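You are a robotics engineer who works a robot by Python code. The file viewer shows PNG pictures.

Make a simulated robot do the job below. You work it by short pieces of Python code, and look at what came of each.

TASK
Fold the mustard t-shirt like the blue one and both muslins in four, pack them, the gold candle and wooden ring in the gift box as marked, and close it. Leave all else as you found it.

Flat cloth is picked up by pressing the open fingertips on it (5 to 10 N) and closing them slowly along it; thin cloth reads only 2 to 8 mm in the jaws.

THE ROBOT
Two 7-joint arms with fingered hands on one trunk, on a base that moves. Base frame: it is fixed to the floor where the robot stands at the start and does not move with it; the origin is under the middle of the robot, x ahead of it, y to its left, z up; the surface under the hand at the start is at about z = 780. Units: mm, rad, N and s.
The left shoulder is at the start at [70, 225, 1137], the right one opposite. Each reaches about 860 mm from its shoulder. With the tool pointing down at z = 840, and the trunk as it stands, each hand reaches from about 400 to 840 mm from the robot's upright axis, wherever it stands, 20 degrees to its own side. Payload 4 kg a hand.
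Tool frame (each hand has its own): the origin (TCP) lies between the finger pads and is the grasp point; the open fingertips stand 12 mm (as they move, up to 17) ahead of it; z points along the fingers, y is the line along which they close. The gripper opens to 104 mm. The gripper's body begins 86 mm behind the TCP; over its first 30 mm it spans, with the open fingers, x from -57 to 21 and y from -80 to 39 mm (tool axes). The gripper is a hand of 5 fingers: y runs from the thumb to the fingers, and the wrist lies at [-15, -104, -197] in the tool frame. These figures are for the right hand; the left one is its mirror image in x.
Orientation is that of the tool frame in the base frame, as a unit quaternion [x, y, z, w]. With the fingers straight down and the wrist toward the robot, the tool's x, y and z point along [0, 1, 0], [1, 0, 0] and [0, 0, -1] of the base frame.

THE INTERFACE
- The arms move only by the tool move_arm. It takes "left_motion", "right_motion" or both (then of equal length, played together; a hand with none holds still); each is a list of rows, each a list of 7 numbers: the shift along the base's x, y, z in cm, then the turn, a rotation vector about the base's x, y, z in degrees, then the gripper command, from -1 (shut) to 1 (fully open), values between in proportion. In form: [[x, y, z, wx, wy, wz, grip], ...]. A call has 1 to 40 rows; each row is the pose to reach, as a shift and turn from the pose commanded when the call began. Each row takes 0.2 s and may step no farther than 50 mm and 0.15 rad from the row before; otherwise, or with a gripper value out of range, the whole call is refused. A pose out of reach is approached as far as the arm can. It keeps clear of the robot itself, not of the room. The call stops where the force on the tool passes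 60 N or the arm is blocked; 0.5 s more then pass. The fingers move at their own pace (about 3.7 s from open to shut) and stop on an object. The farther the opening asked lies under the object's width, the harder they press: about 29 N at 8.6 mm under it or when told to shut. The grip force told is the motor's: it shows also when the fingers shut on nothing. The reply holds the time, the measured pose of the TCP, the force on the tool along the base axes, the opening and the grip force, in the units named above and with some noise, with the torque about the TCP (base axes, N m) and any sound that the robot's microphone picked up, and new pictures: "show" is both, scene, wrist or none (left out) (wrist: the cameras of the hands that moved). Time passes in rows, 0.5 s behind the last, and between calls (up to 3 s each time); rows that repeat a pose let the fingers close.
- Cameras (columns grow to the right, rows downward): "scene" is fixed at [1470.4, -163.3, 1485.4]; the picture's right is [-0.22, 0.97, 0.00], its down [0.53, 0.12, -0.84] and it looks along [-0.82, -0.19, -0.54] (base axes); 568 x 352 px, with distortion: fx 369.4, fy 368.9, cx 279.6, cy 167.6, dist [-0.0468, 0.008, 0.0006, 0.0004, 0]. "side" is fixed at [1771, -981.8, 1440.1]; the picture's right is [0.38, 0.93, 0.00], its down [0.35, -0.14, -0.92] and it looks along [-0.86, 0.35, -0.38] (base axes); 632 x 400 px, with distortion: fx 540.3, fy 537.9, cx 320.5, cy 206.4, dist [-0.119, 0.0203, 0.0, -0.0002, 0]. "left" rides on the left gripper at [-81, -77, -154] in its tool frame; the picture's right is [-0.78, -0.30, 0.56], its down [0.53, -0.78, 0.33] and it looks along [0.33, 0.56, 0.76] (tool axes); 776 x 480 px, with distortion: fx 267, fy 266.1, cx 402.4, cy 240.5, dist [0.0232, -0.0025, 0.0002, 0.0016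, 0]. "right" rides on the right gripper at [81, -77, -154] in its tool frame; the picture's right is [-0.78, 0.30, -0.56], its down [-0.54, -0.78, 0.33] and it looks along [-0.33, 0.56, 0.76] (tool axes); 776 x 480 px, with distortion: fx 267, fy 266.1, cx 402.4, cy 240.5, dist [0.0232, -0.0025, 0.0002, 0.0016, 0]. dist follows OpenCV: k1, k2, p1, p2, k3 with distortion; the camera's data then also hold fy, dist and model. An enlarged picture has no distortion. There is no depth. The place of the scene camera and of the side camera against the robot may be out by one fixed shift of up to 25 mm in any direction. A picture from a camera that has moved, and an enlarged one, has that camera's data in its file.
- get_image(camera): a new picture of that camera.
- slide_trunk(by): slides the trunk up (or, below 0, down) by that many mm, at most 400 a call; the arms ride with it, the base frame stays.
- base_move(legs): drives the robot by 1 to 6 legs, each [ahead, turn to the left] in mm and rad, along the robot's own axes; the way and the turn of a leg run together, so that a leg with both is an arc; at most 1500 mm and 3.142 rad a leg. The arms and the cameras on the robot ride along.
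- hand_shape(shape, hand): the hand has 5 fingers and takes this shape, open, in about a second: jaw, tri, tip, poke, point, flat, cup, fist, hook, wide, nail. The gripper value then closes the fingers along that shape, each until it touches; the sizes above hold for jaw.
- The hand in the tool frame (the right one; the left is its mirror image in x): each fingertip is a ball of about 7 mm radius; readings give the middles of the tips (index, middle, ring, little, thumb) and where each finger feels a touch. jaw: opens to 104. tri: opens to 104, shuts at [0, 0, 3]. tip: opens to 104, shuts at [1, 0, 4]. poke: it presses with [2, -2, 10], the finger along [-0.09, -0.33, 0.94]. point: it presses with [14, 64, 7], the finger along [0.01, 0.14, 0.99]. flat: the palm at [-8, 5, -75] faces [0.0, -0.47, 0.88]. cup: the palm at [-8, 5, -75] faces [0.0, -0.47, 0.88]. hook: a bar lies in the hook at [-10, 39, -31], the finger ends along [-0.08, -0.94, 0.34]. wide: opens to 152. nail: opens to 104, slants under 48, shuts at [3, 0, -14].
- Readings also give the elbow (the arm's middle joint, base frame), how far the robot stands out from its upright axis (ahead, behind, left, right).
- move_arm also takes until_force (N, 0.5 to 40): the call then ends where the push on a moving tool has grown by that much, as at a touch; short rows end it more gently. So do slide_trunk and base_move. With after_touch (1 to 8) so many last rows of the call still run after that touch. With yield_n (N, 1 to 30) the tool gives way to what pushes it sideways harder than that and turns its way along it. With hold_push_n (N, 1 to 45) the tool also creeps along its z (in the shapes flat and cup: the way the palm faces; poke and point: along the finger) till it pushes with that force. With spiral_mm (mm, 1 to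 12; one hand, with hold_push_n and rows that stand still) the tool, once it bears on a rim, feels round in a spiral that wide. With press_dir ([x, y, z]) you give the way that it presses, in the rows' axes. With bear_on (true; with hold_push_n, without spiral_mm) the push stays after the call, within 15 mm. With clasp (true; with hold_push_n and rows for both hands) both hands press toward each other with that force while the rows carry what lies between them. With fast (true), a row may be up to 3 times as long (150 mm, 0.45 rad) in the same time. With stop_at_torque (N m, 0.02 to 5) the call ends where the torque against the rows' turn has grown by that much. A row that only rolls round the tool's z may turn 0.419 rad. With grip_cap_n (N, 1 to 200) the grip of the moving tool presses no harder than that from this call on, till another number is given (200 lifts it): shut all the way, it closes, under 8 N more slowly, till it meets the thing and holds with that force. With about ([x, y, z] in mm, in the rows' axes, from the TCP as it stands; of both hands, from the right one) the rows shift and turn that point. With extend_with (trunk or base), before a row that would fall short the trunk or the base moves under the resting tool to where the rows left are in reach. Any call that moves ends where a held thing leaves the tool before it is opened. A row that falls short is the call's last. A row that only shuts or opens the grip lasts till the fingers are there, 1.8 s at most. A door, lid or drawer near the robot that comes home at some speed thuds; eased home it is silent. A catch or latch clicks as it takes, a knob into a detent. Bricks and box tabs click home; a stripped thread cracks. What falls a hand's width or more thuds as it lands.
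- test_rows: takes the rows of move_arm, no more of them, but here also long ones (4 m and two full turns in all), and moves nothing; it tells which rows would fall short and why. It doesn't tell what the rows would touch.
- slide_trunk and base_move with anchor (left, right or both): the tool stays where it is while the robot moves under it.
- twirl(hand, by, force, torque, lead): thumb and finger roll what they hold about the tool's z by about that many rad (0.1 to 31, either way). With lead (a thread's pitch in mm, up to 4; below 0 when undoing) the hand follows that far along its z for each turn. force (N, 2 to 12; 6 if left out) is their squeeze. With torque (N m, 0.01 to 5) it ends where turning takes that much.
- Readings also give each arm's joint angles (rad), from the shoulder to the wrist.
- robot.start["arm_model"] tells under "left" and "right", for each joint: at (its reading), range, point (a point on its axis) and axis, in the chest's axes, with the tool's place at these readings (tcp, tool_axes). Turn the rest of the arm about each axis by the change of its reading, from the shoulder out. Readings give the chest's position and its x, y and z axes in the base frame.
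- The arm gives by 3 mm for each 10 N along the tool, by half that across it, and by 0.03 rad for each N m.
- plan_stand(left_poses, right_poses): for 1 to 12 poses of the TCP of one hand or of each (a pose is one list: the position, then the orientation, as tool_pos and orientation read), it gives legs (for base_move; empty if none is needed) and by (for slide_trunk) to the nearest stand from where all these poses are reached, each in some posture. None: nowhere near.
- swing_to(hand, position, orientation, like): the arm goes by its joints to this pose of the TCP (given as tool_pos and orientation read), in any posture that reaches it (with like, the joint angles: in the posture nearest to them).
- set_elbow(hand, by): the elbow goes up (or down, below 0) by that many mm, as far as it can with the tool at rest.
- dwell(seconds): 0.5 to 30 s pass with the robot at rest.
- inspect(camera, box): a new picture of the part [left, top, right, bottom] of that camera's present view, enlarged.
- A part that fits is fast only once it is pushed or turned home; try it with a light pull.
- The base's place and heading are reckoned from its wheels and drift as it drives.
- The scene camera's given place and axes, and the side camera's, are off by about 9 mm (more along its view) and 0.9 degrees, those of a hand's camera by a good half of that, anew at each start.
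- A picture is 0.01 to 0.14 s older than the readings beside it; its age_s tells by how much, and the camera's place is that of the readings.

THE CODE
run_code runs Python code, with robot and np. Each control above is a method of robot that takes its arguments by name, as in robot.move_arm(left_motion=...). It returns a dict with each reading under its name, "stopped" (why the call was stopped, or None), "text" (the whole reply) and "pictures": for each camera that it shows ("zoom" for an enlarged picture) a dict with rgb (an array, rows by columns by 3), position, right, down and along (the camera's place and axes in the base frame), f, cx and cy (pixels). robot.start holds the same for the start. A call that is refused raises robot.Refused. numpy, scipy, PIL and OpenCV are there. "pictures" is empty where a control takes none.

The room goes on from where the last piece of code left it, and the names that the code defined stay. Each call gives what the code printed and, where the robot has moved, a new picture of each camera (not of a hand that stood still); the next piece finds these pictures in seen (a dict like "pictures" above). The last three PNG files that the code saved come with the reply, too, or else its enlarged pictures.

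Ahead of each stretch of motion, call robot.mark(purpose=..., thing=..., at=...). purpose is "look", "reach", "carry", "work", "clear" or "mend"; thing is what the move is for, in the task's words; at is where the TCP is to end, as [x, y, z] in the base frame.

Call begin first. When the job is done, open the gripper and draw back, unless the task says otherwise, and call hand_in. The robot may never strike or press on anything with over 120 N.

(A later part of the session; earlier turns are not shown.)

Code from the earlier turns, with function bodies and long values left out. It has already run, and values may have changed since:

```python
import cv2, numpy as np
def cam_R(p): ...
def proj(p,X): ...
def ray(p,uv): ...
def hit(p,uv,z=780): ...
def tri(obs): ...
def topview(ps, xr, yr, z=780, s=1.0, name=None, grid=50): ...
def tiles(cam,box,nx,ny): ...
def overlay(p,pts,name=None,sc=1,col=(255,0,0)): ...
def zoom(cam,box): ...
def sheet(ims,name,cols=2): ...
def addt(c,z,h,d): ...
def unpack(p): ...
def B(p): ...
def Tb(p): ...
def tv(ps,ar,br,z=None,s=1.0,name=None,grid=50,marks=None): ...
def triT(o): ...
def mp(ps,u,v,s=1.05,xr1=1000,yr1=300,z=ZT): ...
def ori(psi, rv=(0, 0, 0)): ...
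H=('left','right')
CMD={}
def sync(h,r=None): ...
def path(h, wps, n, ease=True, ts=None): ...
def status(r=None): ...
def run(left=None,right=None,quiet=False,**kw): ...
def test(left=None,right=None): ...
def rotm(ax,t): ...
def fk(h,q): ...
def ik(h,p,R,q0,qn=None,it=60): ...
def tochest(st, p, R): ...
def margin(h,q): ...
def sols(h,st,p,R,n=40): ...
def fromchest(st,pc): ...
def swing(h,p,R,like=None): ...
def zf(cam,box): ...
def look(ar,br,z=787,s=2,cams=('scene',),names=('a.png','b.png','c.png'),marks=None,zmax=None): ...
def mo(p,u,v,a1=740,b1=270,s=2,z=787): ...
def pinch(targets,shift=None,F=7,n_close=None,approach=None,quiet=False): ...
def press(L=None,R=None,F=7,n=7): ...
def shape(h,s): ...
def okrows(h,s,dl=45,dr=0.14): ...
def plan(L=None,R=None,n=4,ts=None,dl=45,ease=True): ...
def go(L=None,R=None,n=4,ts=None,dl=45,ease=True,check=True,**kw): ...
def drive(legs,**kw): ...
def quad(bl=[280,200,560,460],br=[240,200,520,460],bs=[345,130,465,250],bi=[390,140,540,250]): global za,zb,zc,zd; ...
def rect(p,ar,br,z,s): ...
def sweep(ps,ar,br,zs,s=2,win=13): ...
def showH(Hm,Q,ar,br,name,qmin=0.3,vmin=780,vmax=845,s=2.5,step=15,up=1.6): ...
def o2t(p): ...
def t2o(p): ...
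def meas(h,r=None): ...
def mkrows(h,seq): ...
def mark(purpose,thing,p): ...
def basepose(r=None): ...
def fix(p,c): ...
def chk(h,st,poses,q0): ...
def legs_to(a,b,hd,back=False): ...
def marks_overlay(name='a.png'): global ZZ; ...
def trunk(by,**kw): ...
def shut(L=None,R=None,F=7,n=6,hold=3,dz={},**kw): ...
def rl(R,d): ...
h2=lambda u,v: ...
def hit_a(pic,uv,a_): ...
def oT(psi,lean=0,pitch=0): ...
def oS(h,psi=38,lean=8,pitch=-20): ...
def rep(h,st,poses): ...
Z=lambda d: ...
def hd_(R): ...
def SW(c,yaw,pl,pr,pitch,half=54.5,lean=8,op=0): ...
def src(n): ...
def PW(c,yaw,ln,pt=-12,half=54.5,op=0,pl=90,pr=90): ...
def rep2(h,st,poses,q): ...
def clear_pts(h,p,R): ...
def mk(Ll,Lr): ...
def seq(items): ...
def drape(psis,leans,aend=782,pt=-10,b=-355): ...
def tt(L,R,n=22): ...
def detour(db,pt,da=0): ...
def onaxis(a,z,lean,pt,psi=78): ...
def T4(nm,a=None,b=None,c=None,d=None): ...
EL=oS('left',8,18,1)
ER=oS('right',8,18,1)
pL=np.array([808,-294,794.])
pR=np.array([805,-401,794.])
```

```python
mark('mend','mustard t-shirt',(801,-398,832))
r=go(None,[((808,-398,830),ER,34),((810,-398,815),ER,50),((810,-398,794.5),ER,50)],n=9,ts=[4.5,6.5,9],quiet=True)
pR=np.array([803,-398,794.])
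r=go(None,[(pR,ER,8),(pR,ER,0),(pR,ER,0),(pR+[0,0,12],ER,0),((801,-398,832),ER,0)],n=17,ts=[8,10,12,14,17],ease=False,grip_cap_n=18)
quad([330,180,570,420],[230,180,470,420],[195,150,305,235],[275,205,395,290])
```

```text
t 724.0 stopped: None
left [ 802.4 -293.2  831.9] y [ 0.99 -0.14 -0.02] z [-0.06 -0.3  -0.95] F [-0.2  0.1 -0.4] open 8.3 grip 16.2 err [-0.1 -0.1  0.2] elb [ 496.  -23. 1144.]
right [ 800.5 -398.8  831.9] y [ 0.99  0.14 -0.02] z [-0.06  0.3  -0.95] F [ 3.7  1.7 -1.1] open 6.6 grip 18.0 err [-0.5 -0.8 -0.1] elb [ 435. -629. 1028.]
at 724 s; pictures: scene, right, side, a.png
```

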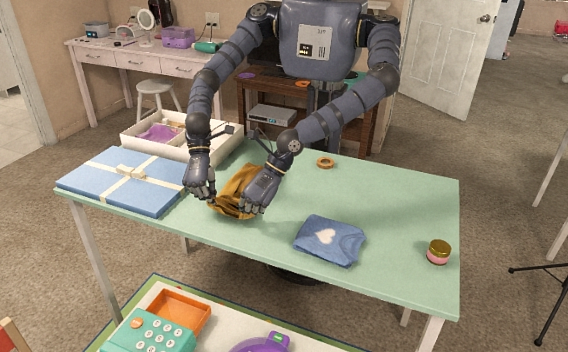

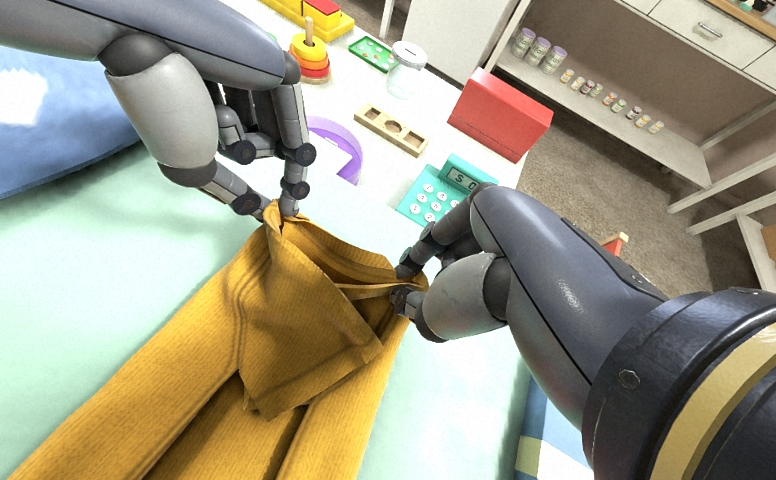

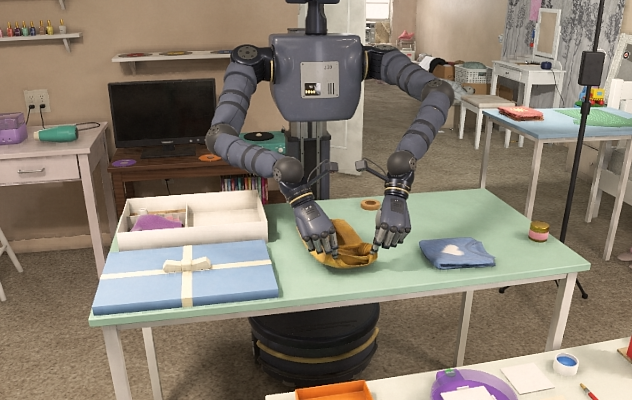

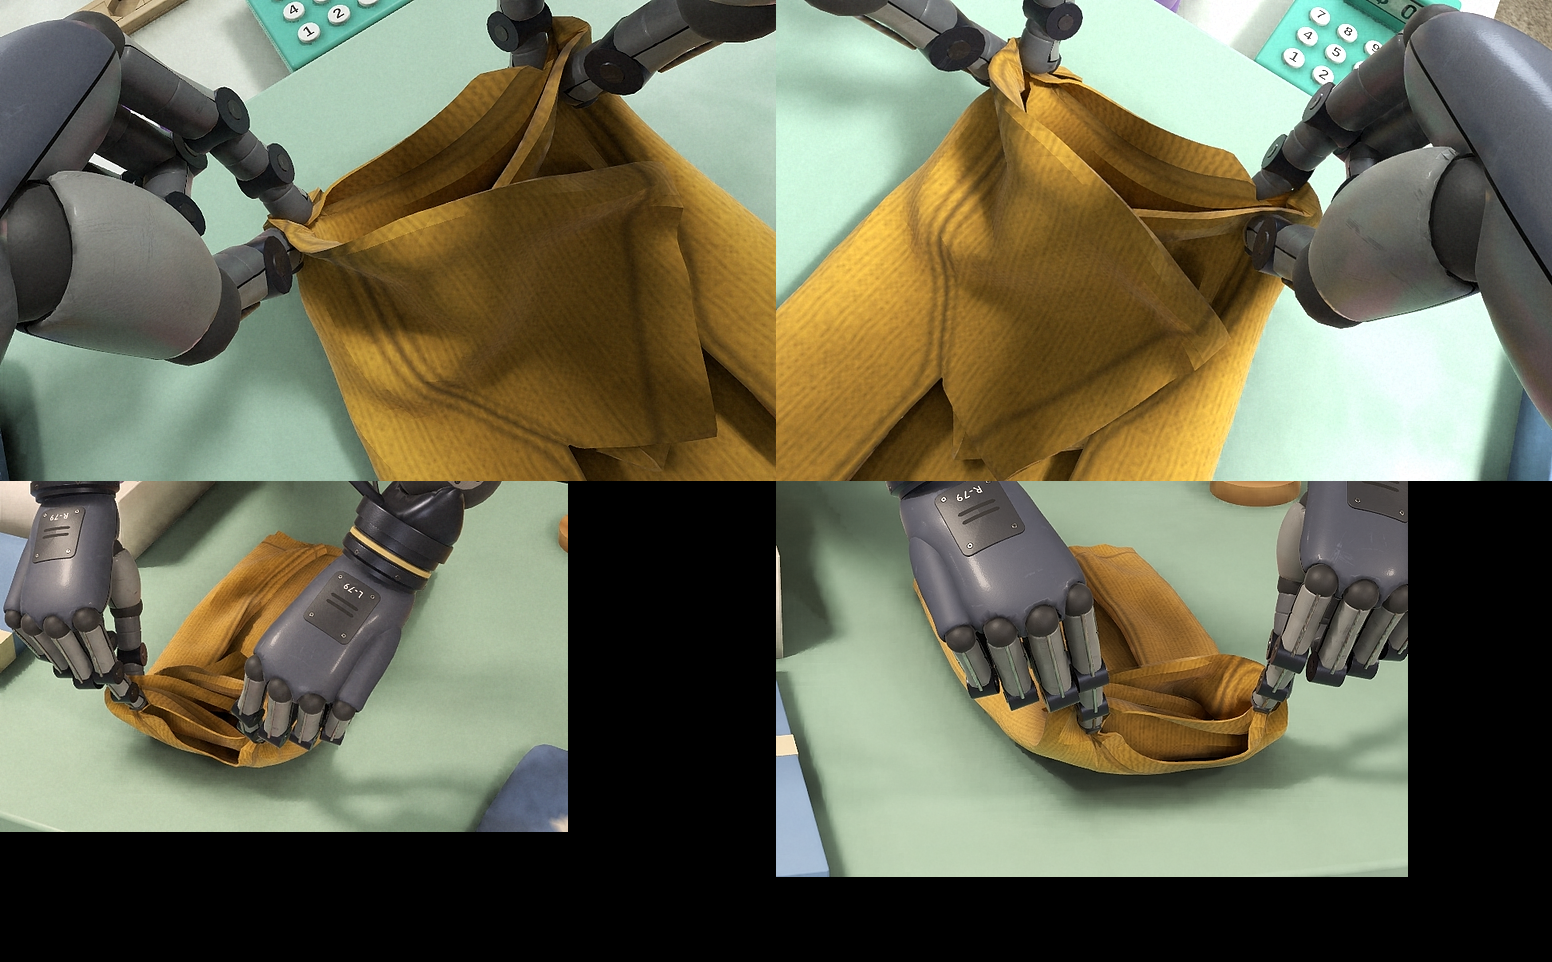

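```python
_=look((460,700),(-480,-230),z=790,s=2.2,cams=('scene','side'),names=('b.png','c.png'))
def EW(a,z,db,pt,ln=18,psi=8,op=0,da=(0,0)):
    return ((a+da[0],-293+db,z),oS('left',psi,ln,pt),op),((a+da[1],-399+db,z),oS('right',psi,ln,pt),op)
L,R=seq([EW(785,868,-1,-1),EW(738,905,-3,-6),EW(672,918,-6,-12),EW(608,900,-8,-18),EW(562,865,-10,-23),EW(540,835,-10,-26)])
a=plan(L,R,n=20);t=test(**a)
```

```text
every row is in reach
left fingertips at the last pose, as now bent (base frame): [[484.0, -397.0, 837.0], [464.0, -357.0, 882.0], [468.0, -339.0, 882.0], [470.0, -326.0, 883.0], [476.0, -387.0, 831.0]]
right fingertips at the last pose, as now bent (base frame): [[470.0, -490.0, 836.0], [439.0, -518.0, 882.0], [434.0, -537.0, 882.0], [433.0, -549.0, 882.0], [459.0, -496.0, 830.0]]
at 724 s; pictures: scene, side, b.png, c.png
```

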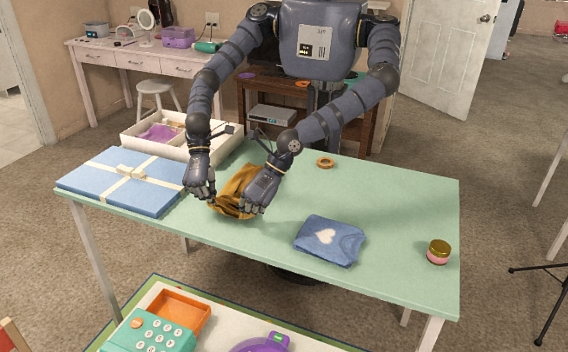

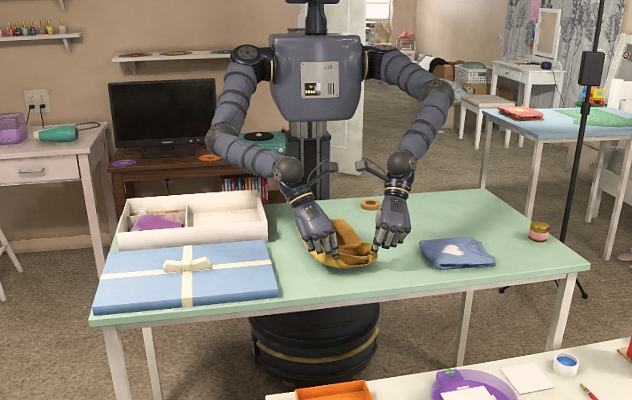

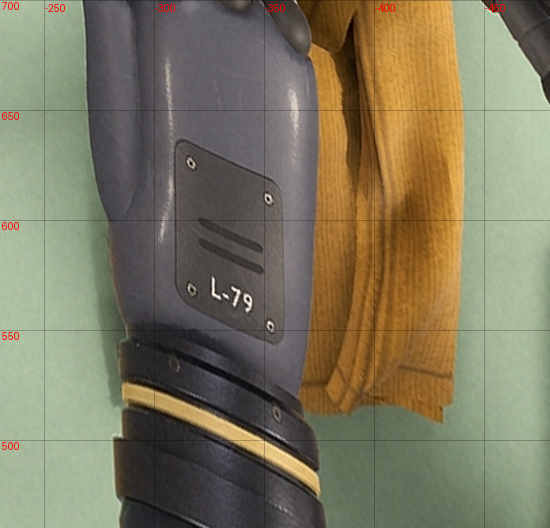

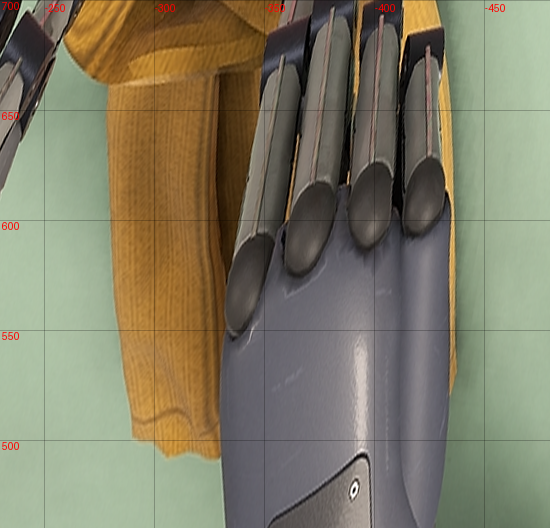

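```python
mark('work','mustard t-shirt',(540,-409,835))
r=run(**a)
_=look((440,740),(-500,-220),z=800,s=2.2,cams=('scene','side'),names=('b.png','c.png'))
quad([300,150,620,420],[180,150,500,420],[215,140,305,215],[280,195,385,275])
```

```text
t 728.5 stopped: None
left [ 539.6 -303.3  834.9] y [ 0.89 -0.12  0.44] z [ 0.37 -0.36 -0.86] F [ 0.8  2.  -0.2] open 6.1 grip 15.9 err [-0.4 -0.3 -0.1] elb [ 425.   83. 1059.]
right [ 540.  -408.9  835. ] y [0.89 0.13 0.43] z [ 0.37  0.36 -0.86] F [1.6 2.3 0.8] open 6.6 grip 18.6 err [0.  0.1 0. ] elb [ 201. -762.  965.]
at 729 s; pictures: scene, right, left, side, b.png, c.png, a.png
```

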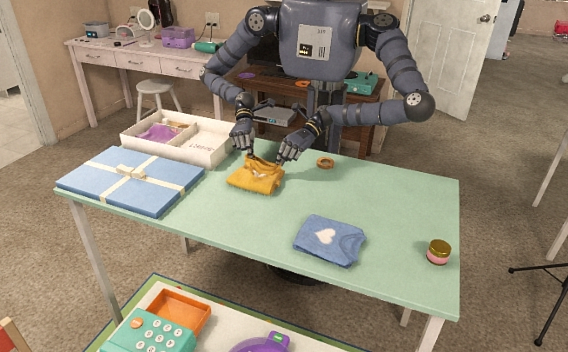

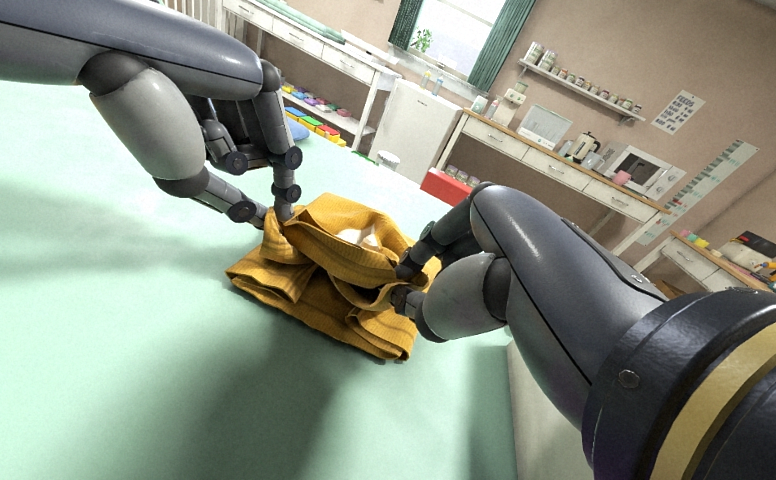

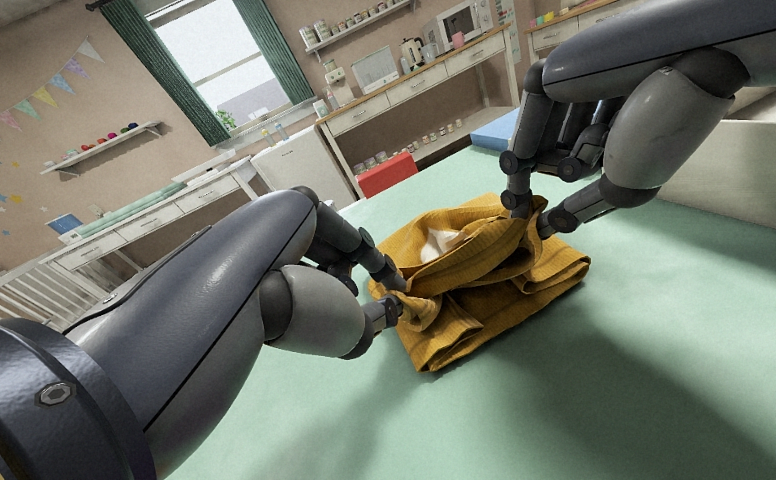

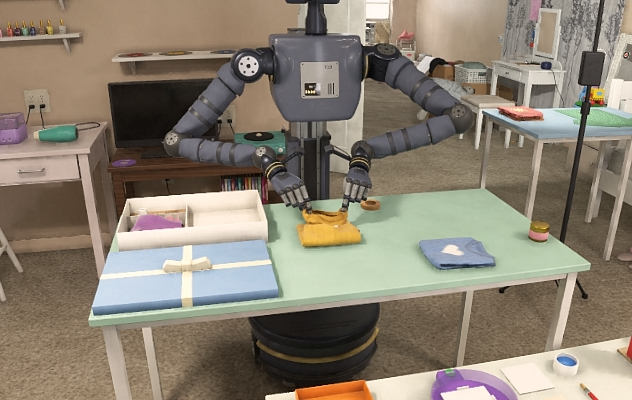

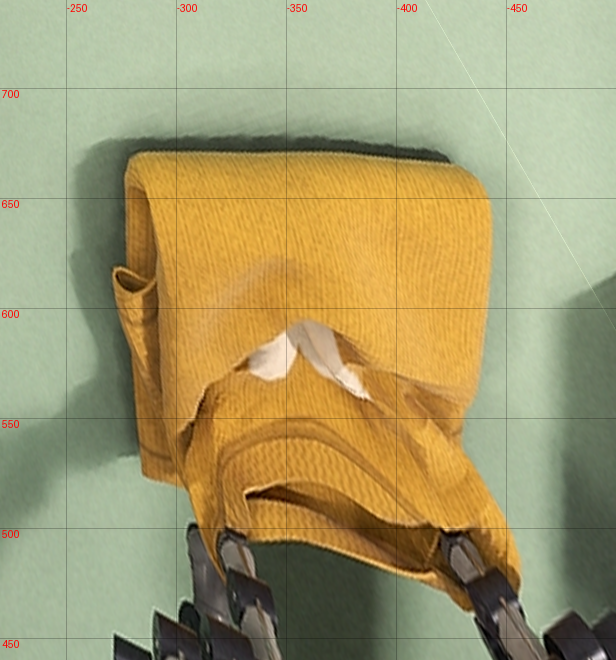

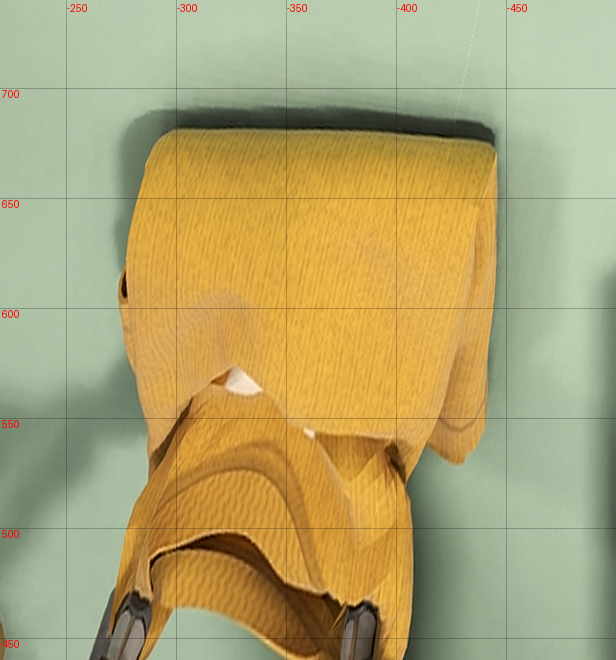

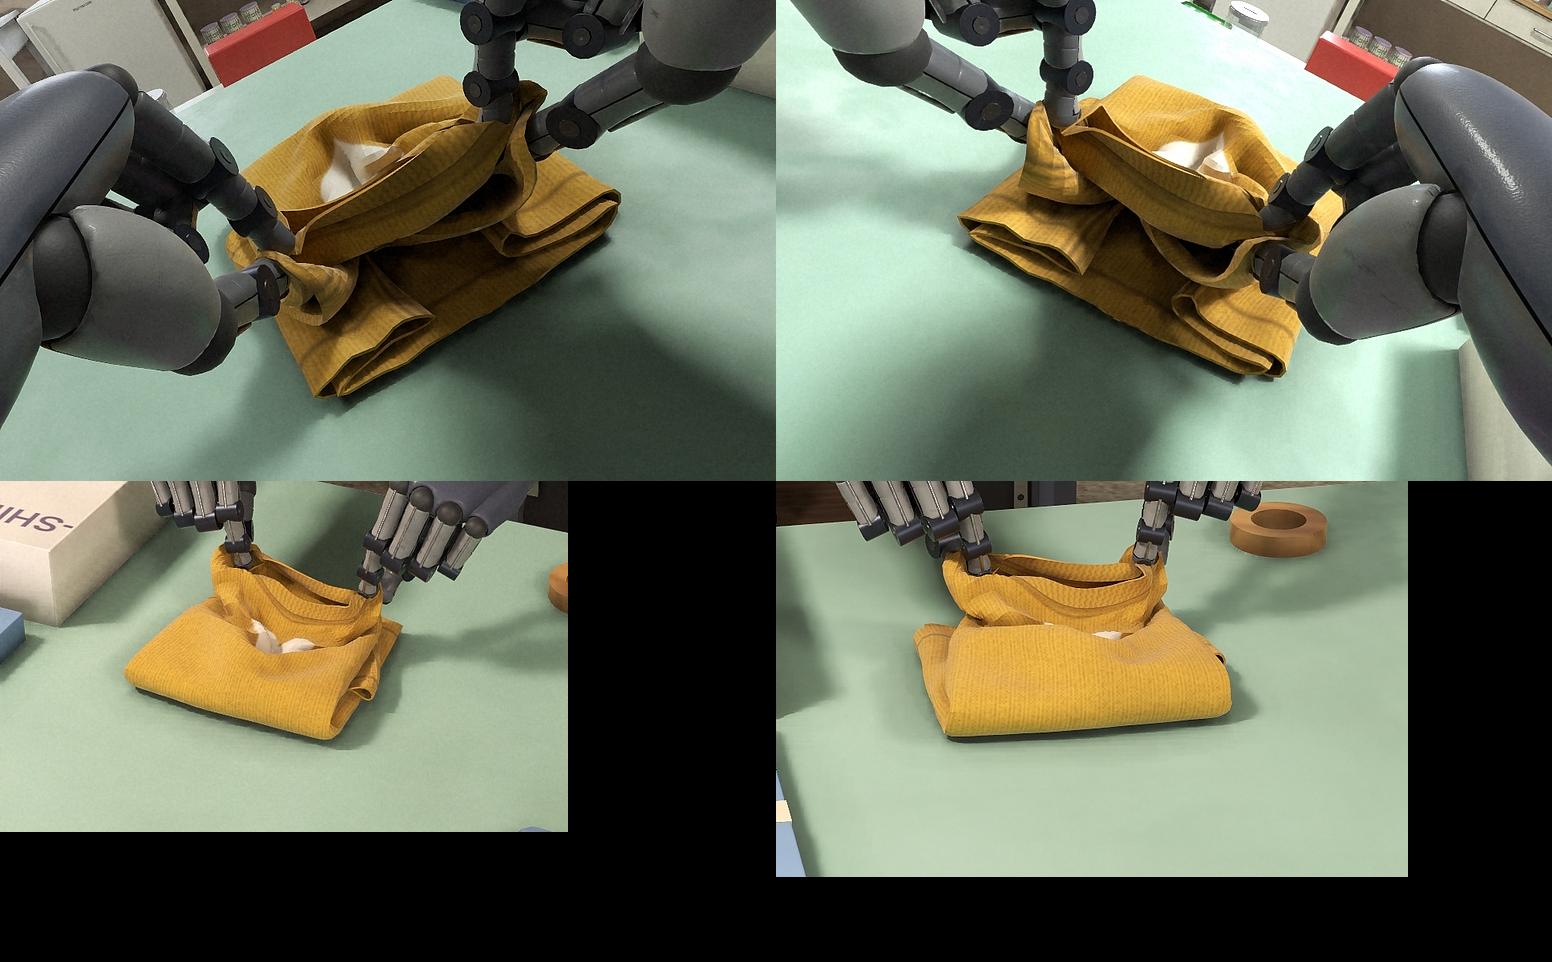

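```python
def EW2(a,z,bl,br,pt,ln=18,psi=8,op=0):
    return ((a,bl,z),oS('left',psi,ln,pt),op),((a,br,z),oS('right',psi,ln,pt),op)
L,R=seq([EW2(522,836,-302,-410,-31),EW2(504,828,-300,-412,-36)])
mark('work','mustard t-shirt',(504,-412,828))
r=go(L,R,n=7)
_=look((440,740),(-500,-220),z=800,s=2.2,cams=('scene',),names=('b.png',))
quad([300,150,620,420],[180,150,500,420],[215,140,305,215],[280,195,385,275])
```

```text
t 730.5 stopped: None
left [ 503.8 -300.2  827.8] y [ 0.8  -0.11  0.59] z [ 0.51 -0.38 -0.77] F [ 2.3  0.8 -0.8] open 6.1 grip 15.8 err [-0.2 -0.2 -0.2] elb [ 402.   80. 1023.]
right [ 503.5 -412.2  827.6] y [0.8  0.11 0.59] z [ 0.51  0.39 -0.77] F [-0.1  3.8  2.5] open 6.6 grip 18.0 err [-0.5 -0.2 -0.4] elb [ 123. -748.  955.]
at 731 s; pictures: scene, right, left, side, b.png, a.png
```

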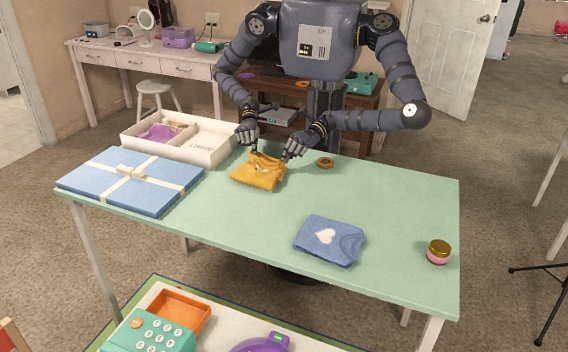

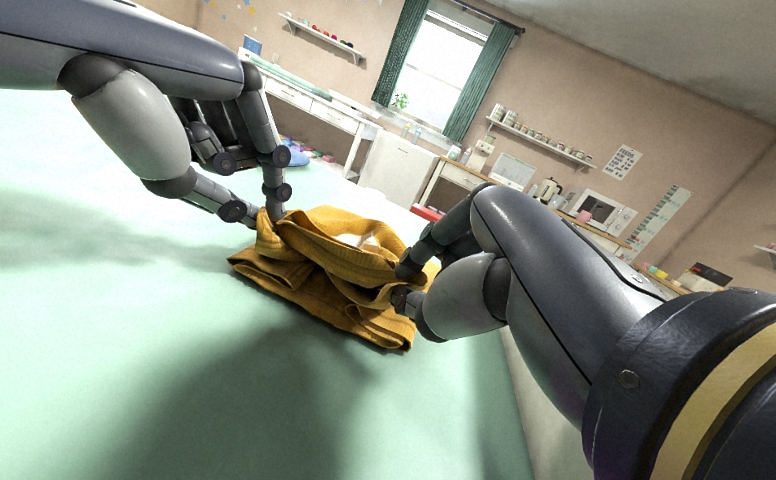

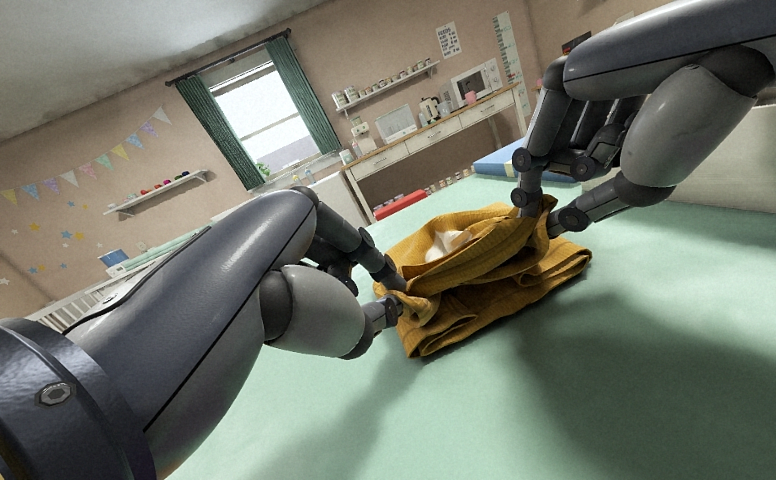

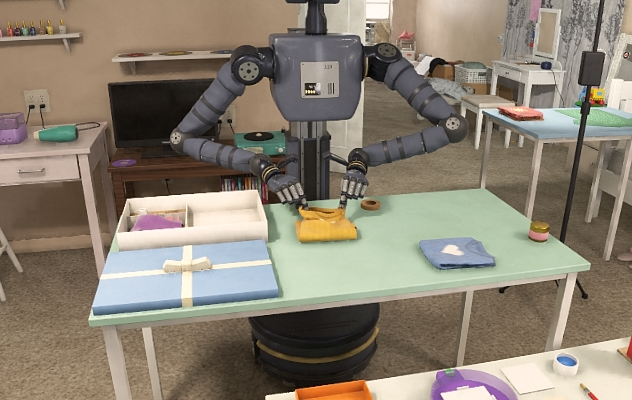

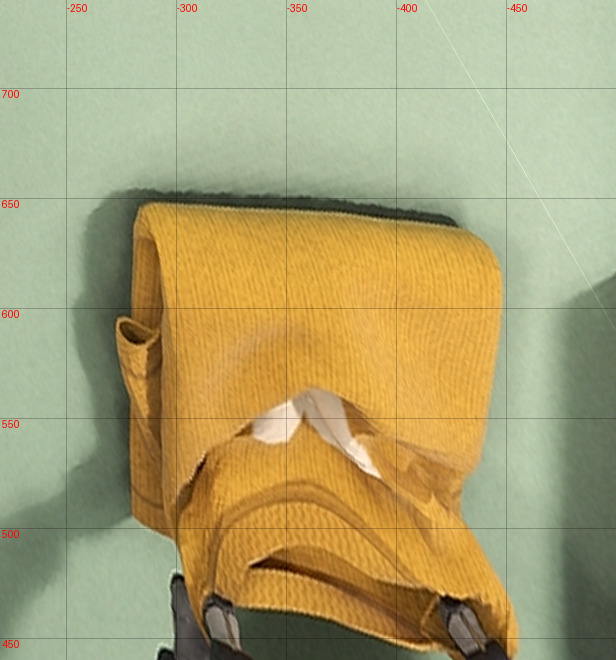

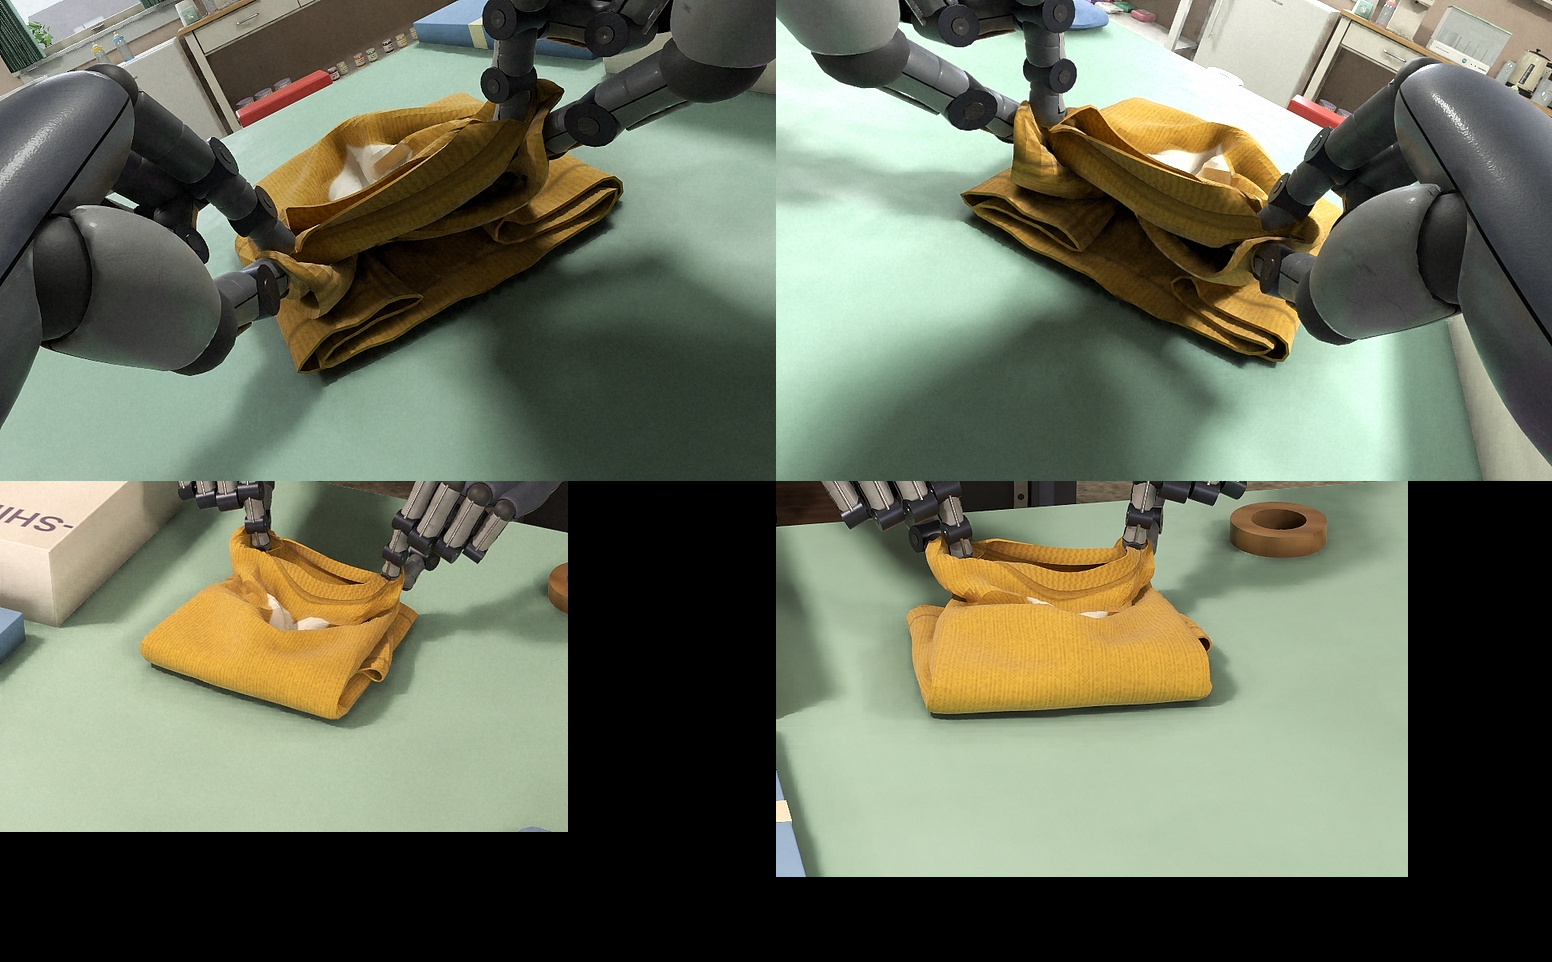

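```python
L,R=seq([EW2(494,816,-300,-412,-39),EW2(486,806,-300,-413,-41)])
print(clear_pts('right',R[-1][0],R[-1][1]))
a=plan(L,R,n=6);t=test(**a)
if 'every row is in reach' in t['text']:
    mark('work','mustard t-shirt',(486,-413,806))
    r=run(**a)
    _=look((420,720),(-500,-220),z=800,s=2.2,cams=('scene',),names=('b.png',))
    quad([300,150,620,420],[180,150,500,420],[215,135,305,210],[280,195,385,275])
```

```text
{'cam': array([ 301., -408.,  888.]), 'palm': array([ 406., -432.,  870.]), 'thb': array([ 367., -456.,  826.]), 'wrist': array([ 300., -515.,  876.])}
every row is in reach
left fingertips at the last pose, as now bent (base frame): [[433.0, -382.0, 808.0], [401.0, -341.0, 844.0], [405.0, -323.0, 845.0], [407.0, -310.0, 844.0], [427.0, -373.0, 800.0]]
right fingertips at the last pose, as now bent (base frame): [[417.0, -485.0, 809.0], [374.0, -513.0, 845.0], [369.0, -531.0, 844.0], [368.0, -544.0, 844.0], [407.0, -491.0, 801.0]]
t 732.2 stopped: None
left [ 486. -300.  806.] y [ 0.75 -0.1   0.65] z [ 0.57 -0.39 -0.72] F [ 1.9  0.4 -0.5] open 6.1 grip 16.0 err [ 0. -0.  0.] elb [ 391.   71. 1002.]
right [ 486.4 -412.4  805.6] y [0.75 0.11 0.65] z [ 0.57  0.4  -0.72] F [2.1 2.8 1.5] open 6.6 grip 18.1 err [ 0.4  0.6 -0.4] elb [  65. -707.  941.]
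at 732 s; pictures: scene, right, left, side, b.png, a.png
```

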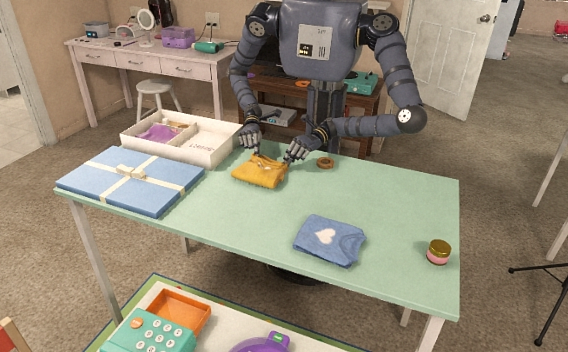

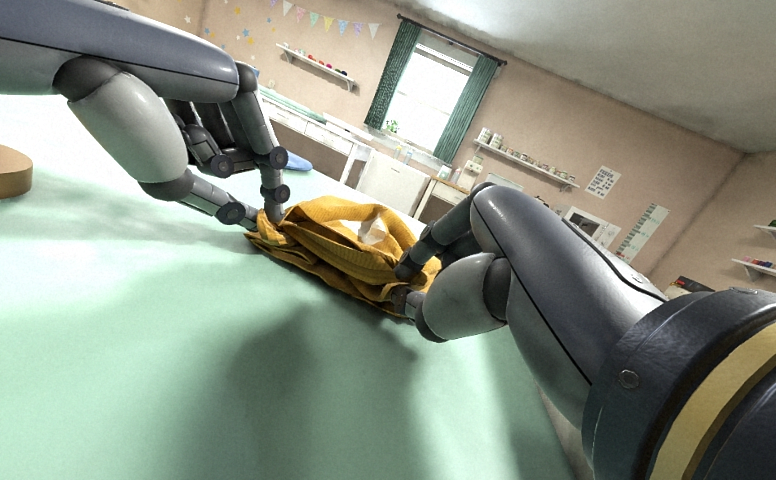

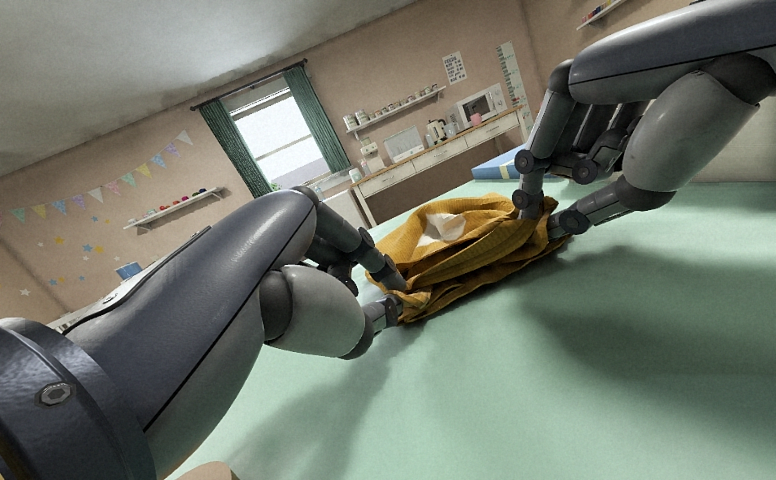

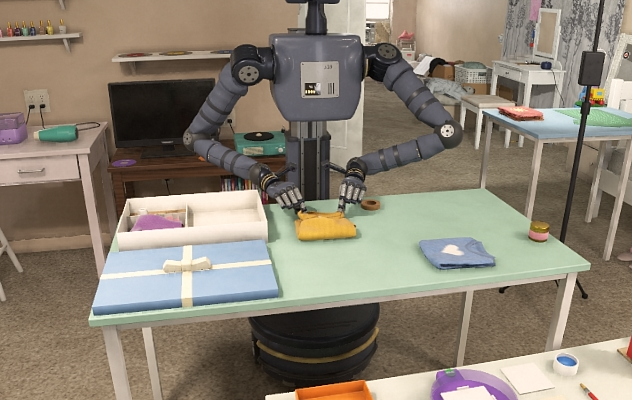

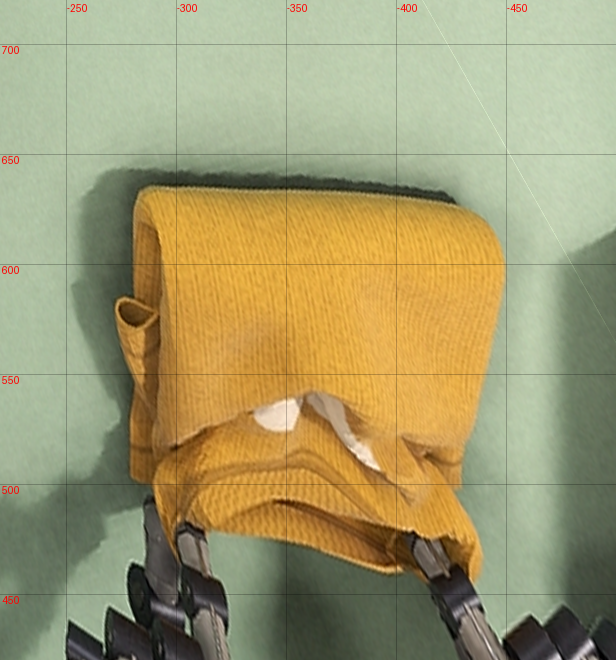

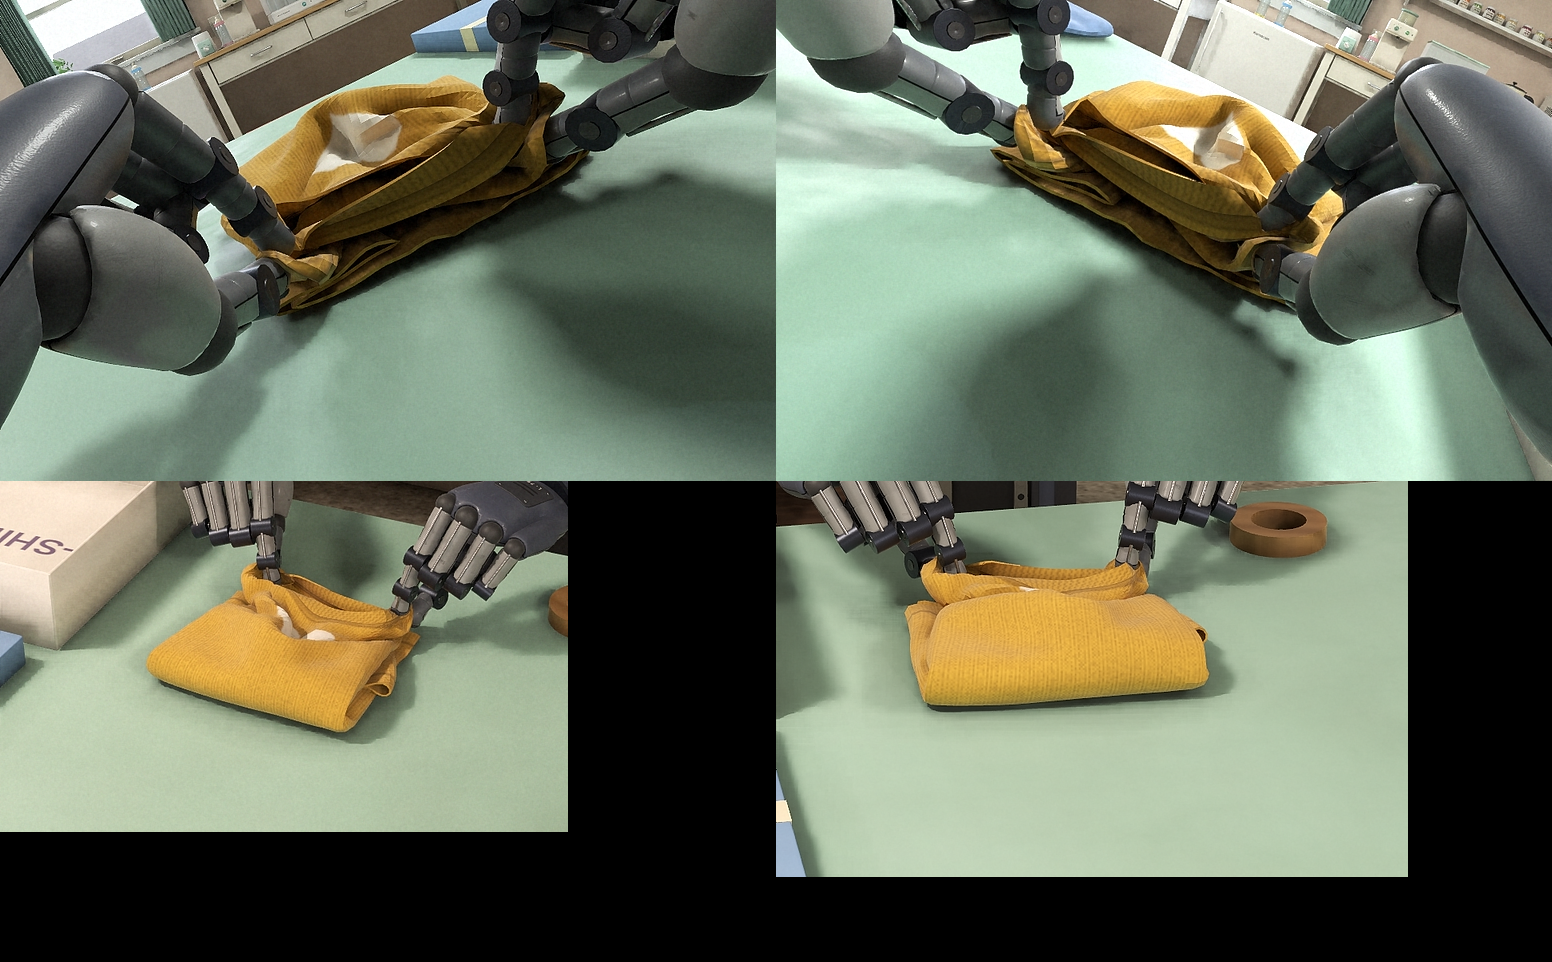

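```python
RL=CMD['left'][1]
mark('work','mustard t-shirt',(607,-368,803))
aL=[((484,-300,808),RL,14),((472,-299,812),oS('left',8,18,-38),28),((460,-294,828),oS('left',12,17,-32),32),((500,-292,872),oS('left',36,12,-16),38),((580,-345,875),oS('left',68,4,-4),44),((606,-368,838),oS('left',84,2,0),46),((607,-368,806),oS('left',84,2,0),46)]
r=go(aL,None,n=24,ts=[2.5,5,7.5,12,17,21,24],ease=False,quiet=True)
r=press(L=True,F=6,n=5);status()
_=look((420,720),(-500,-220),z=800,s=2.2,cams=('scene',),names=('b.png',))
quad([300,150,620,420],[180,150,500,420],[215,135,305,210],[280,195,385,275])
```

```text
t 738.9 stopped: None
left [ 606.7 -367.8  798.8] y [ 0.11 -0.99 -0.  ] z [-0.03 -0.   -1.  ] F [0.  0.5 4.7] open 45.6 grip 0.0 err [-0.3  0.2  0. ] elb [ 505.  -87. 1226.]
right [ 485.4 -412.8  805.9] y [0.75 0.11 0.65] z [ 0.57  0.4  -0.72] F [3.2 2.  2.1] open 6.6 grip 17.7 err [-0.6  0.2 -0.1] elb [  64. -708.  941.]
at 740 s; pictures: scene, left, side, b.png, a.png
```

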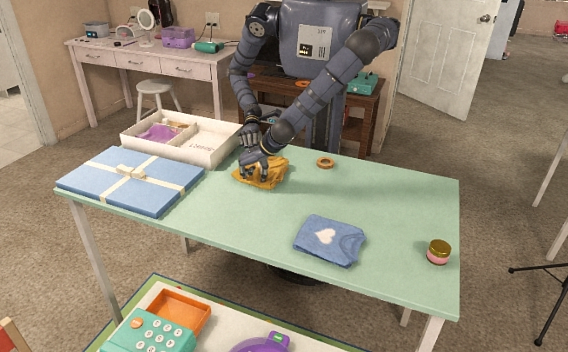

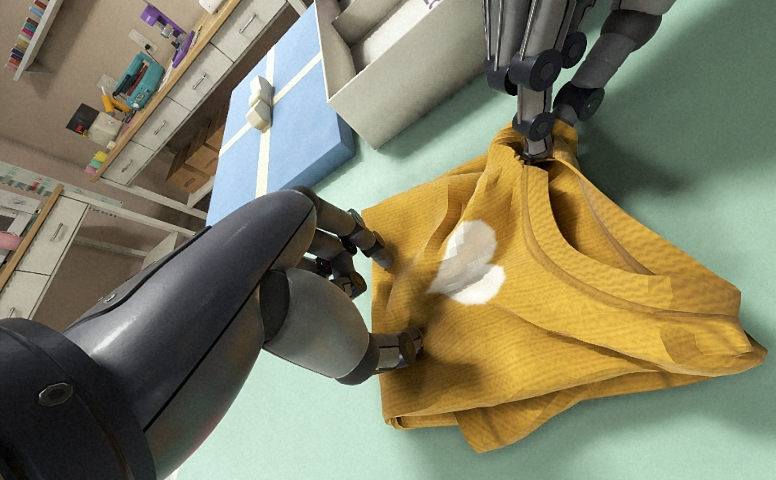

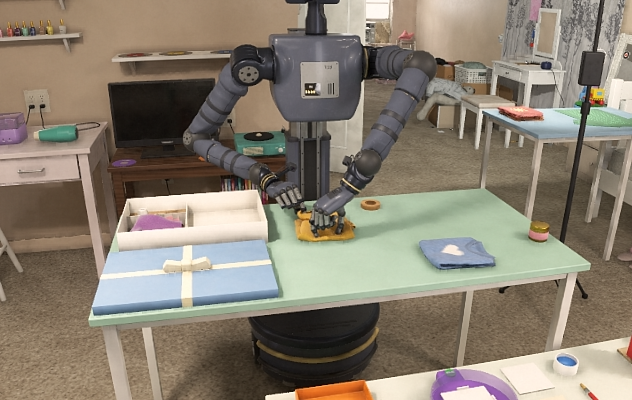

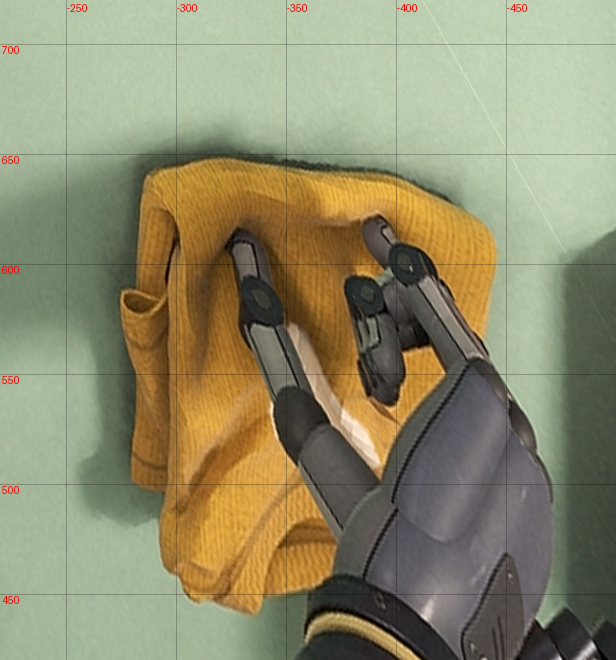

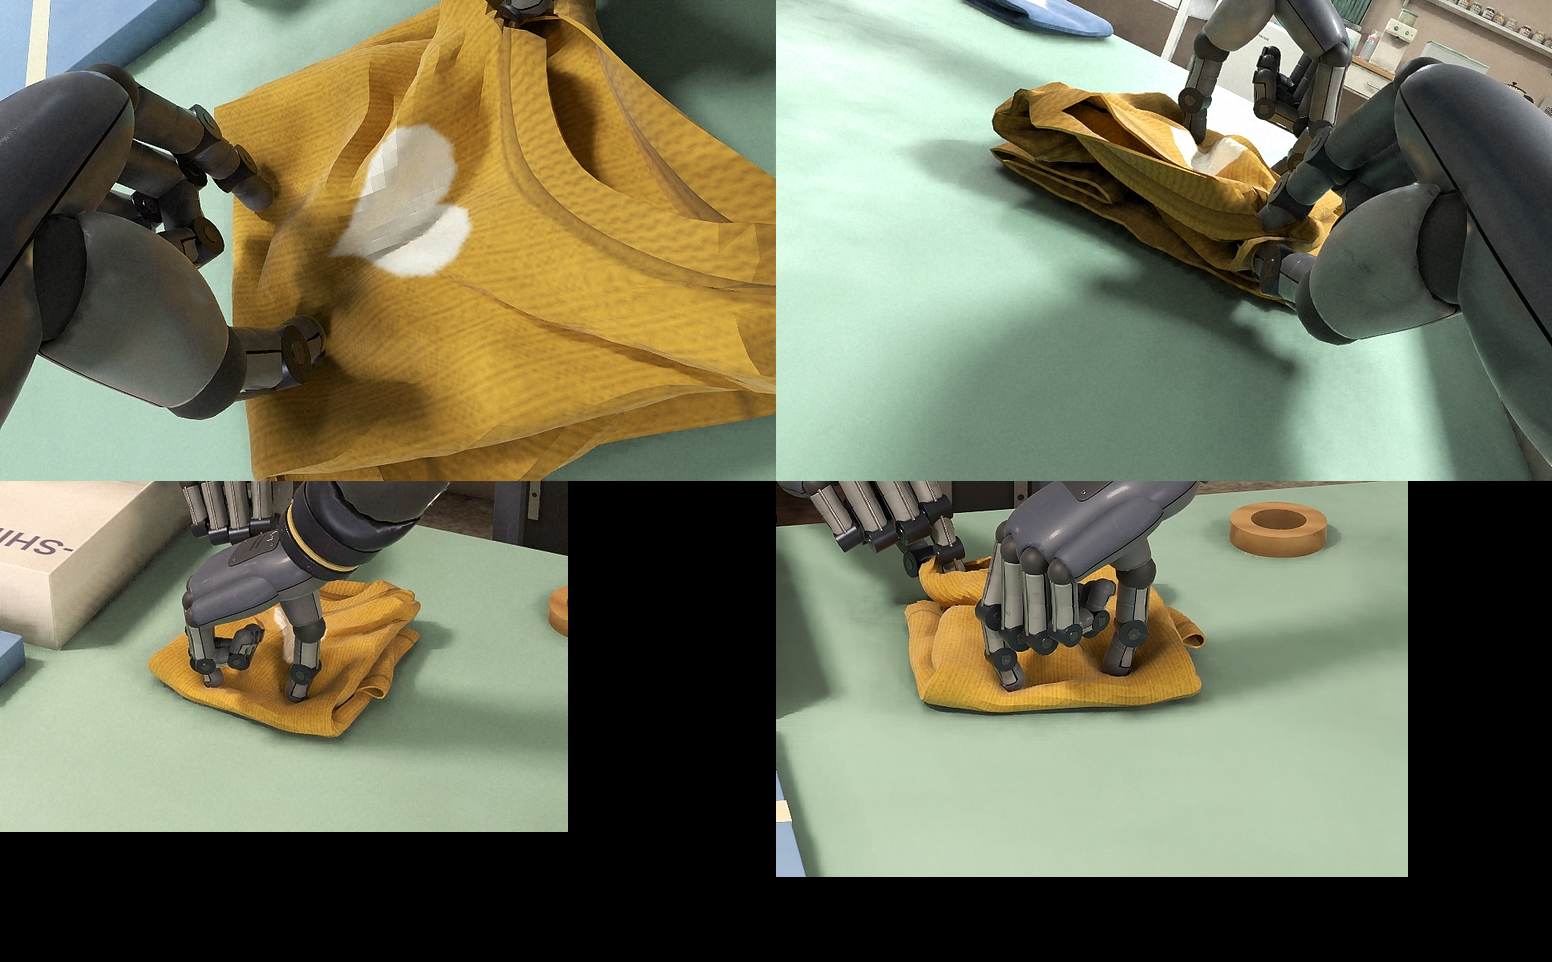

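```python
sync('left');CMD['left'][2]=46
mark('work','mustard t-shirt',(468,-417,807))
a=plan(None,[((468,-417,808),oS('right',8,18,-38),0)],n=5);t=test(**a)
if 'every row is in reach' in t['text']:
    r=run(**a)
    quad([330,80,776,460],[180,150,500,420],[215,135,305,210],[280,195,385,275])
```

```text
every row is in reach
right fingertips at the last pose, as now bent (base frame): [[399.0, -486.0, 811.0], [357.0, -514.0, 848.0], [353.0, -532.0, 848.0], [352.0, -545.0, 848.0], [388.0, -492.0, 803.0]]
t 741.1 stopped: None
left [ 606.7 -368.   798.9] y [ 0.1  -0.99 -0.  ] z [-0.03 -0.   -1.  ] F [-0.6  0.5  3.4] open 45.3 grip 0.1 err [-0.1 -0.2  0.1] elb [ 505.  -87. 1226.]
right [ 467.6 -416.7  808.1] y [0.78 0.11 0.61] z [ 0.54  0.39 -0.75] F [0.8 2.9 3.8] open 6.6 grip 18.5 err [-0.4  0.3  0.1] elb [  65. -727.  955.]
at 741 s; pictures: scene, right, side, a.png
```

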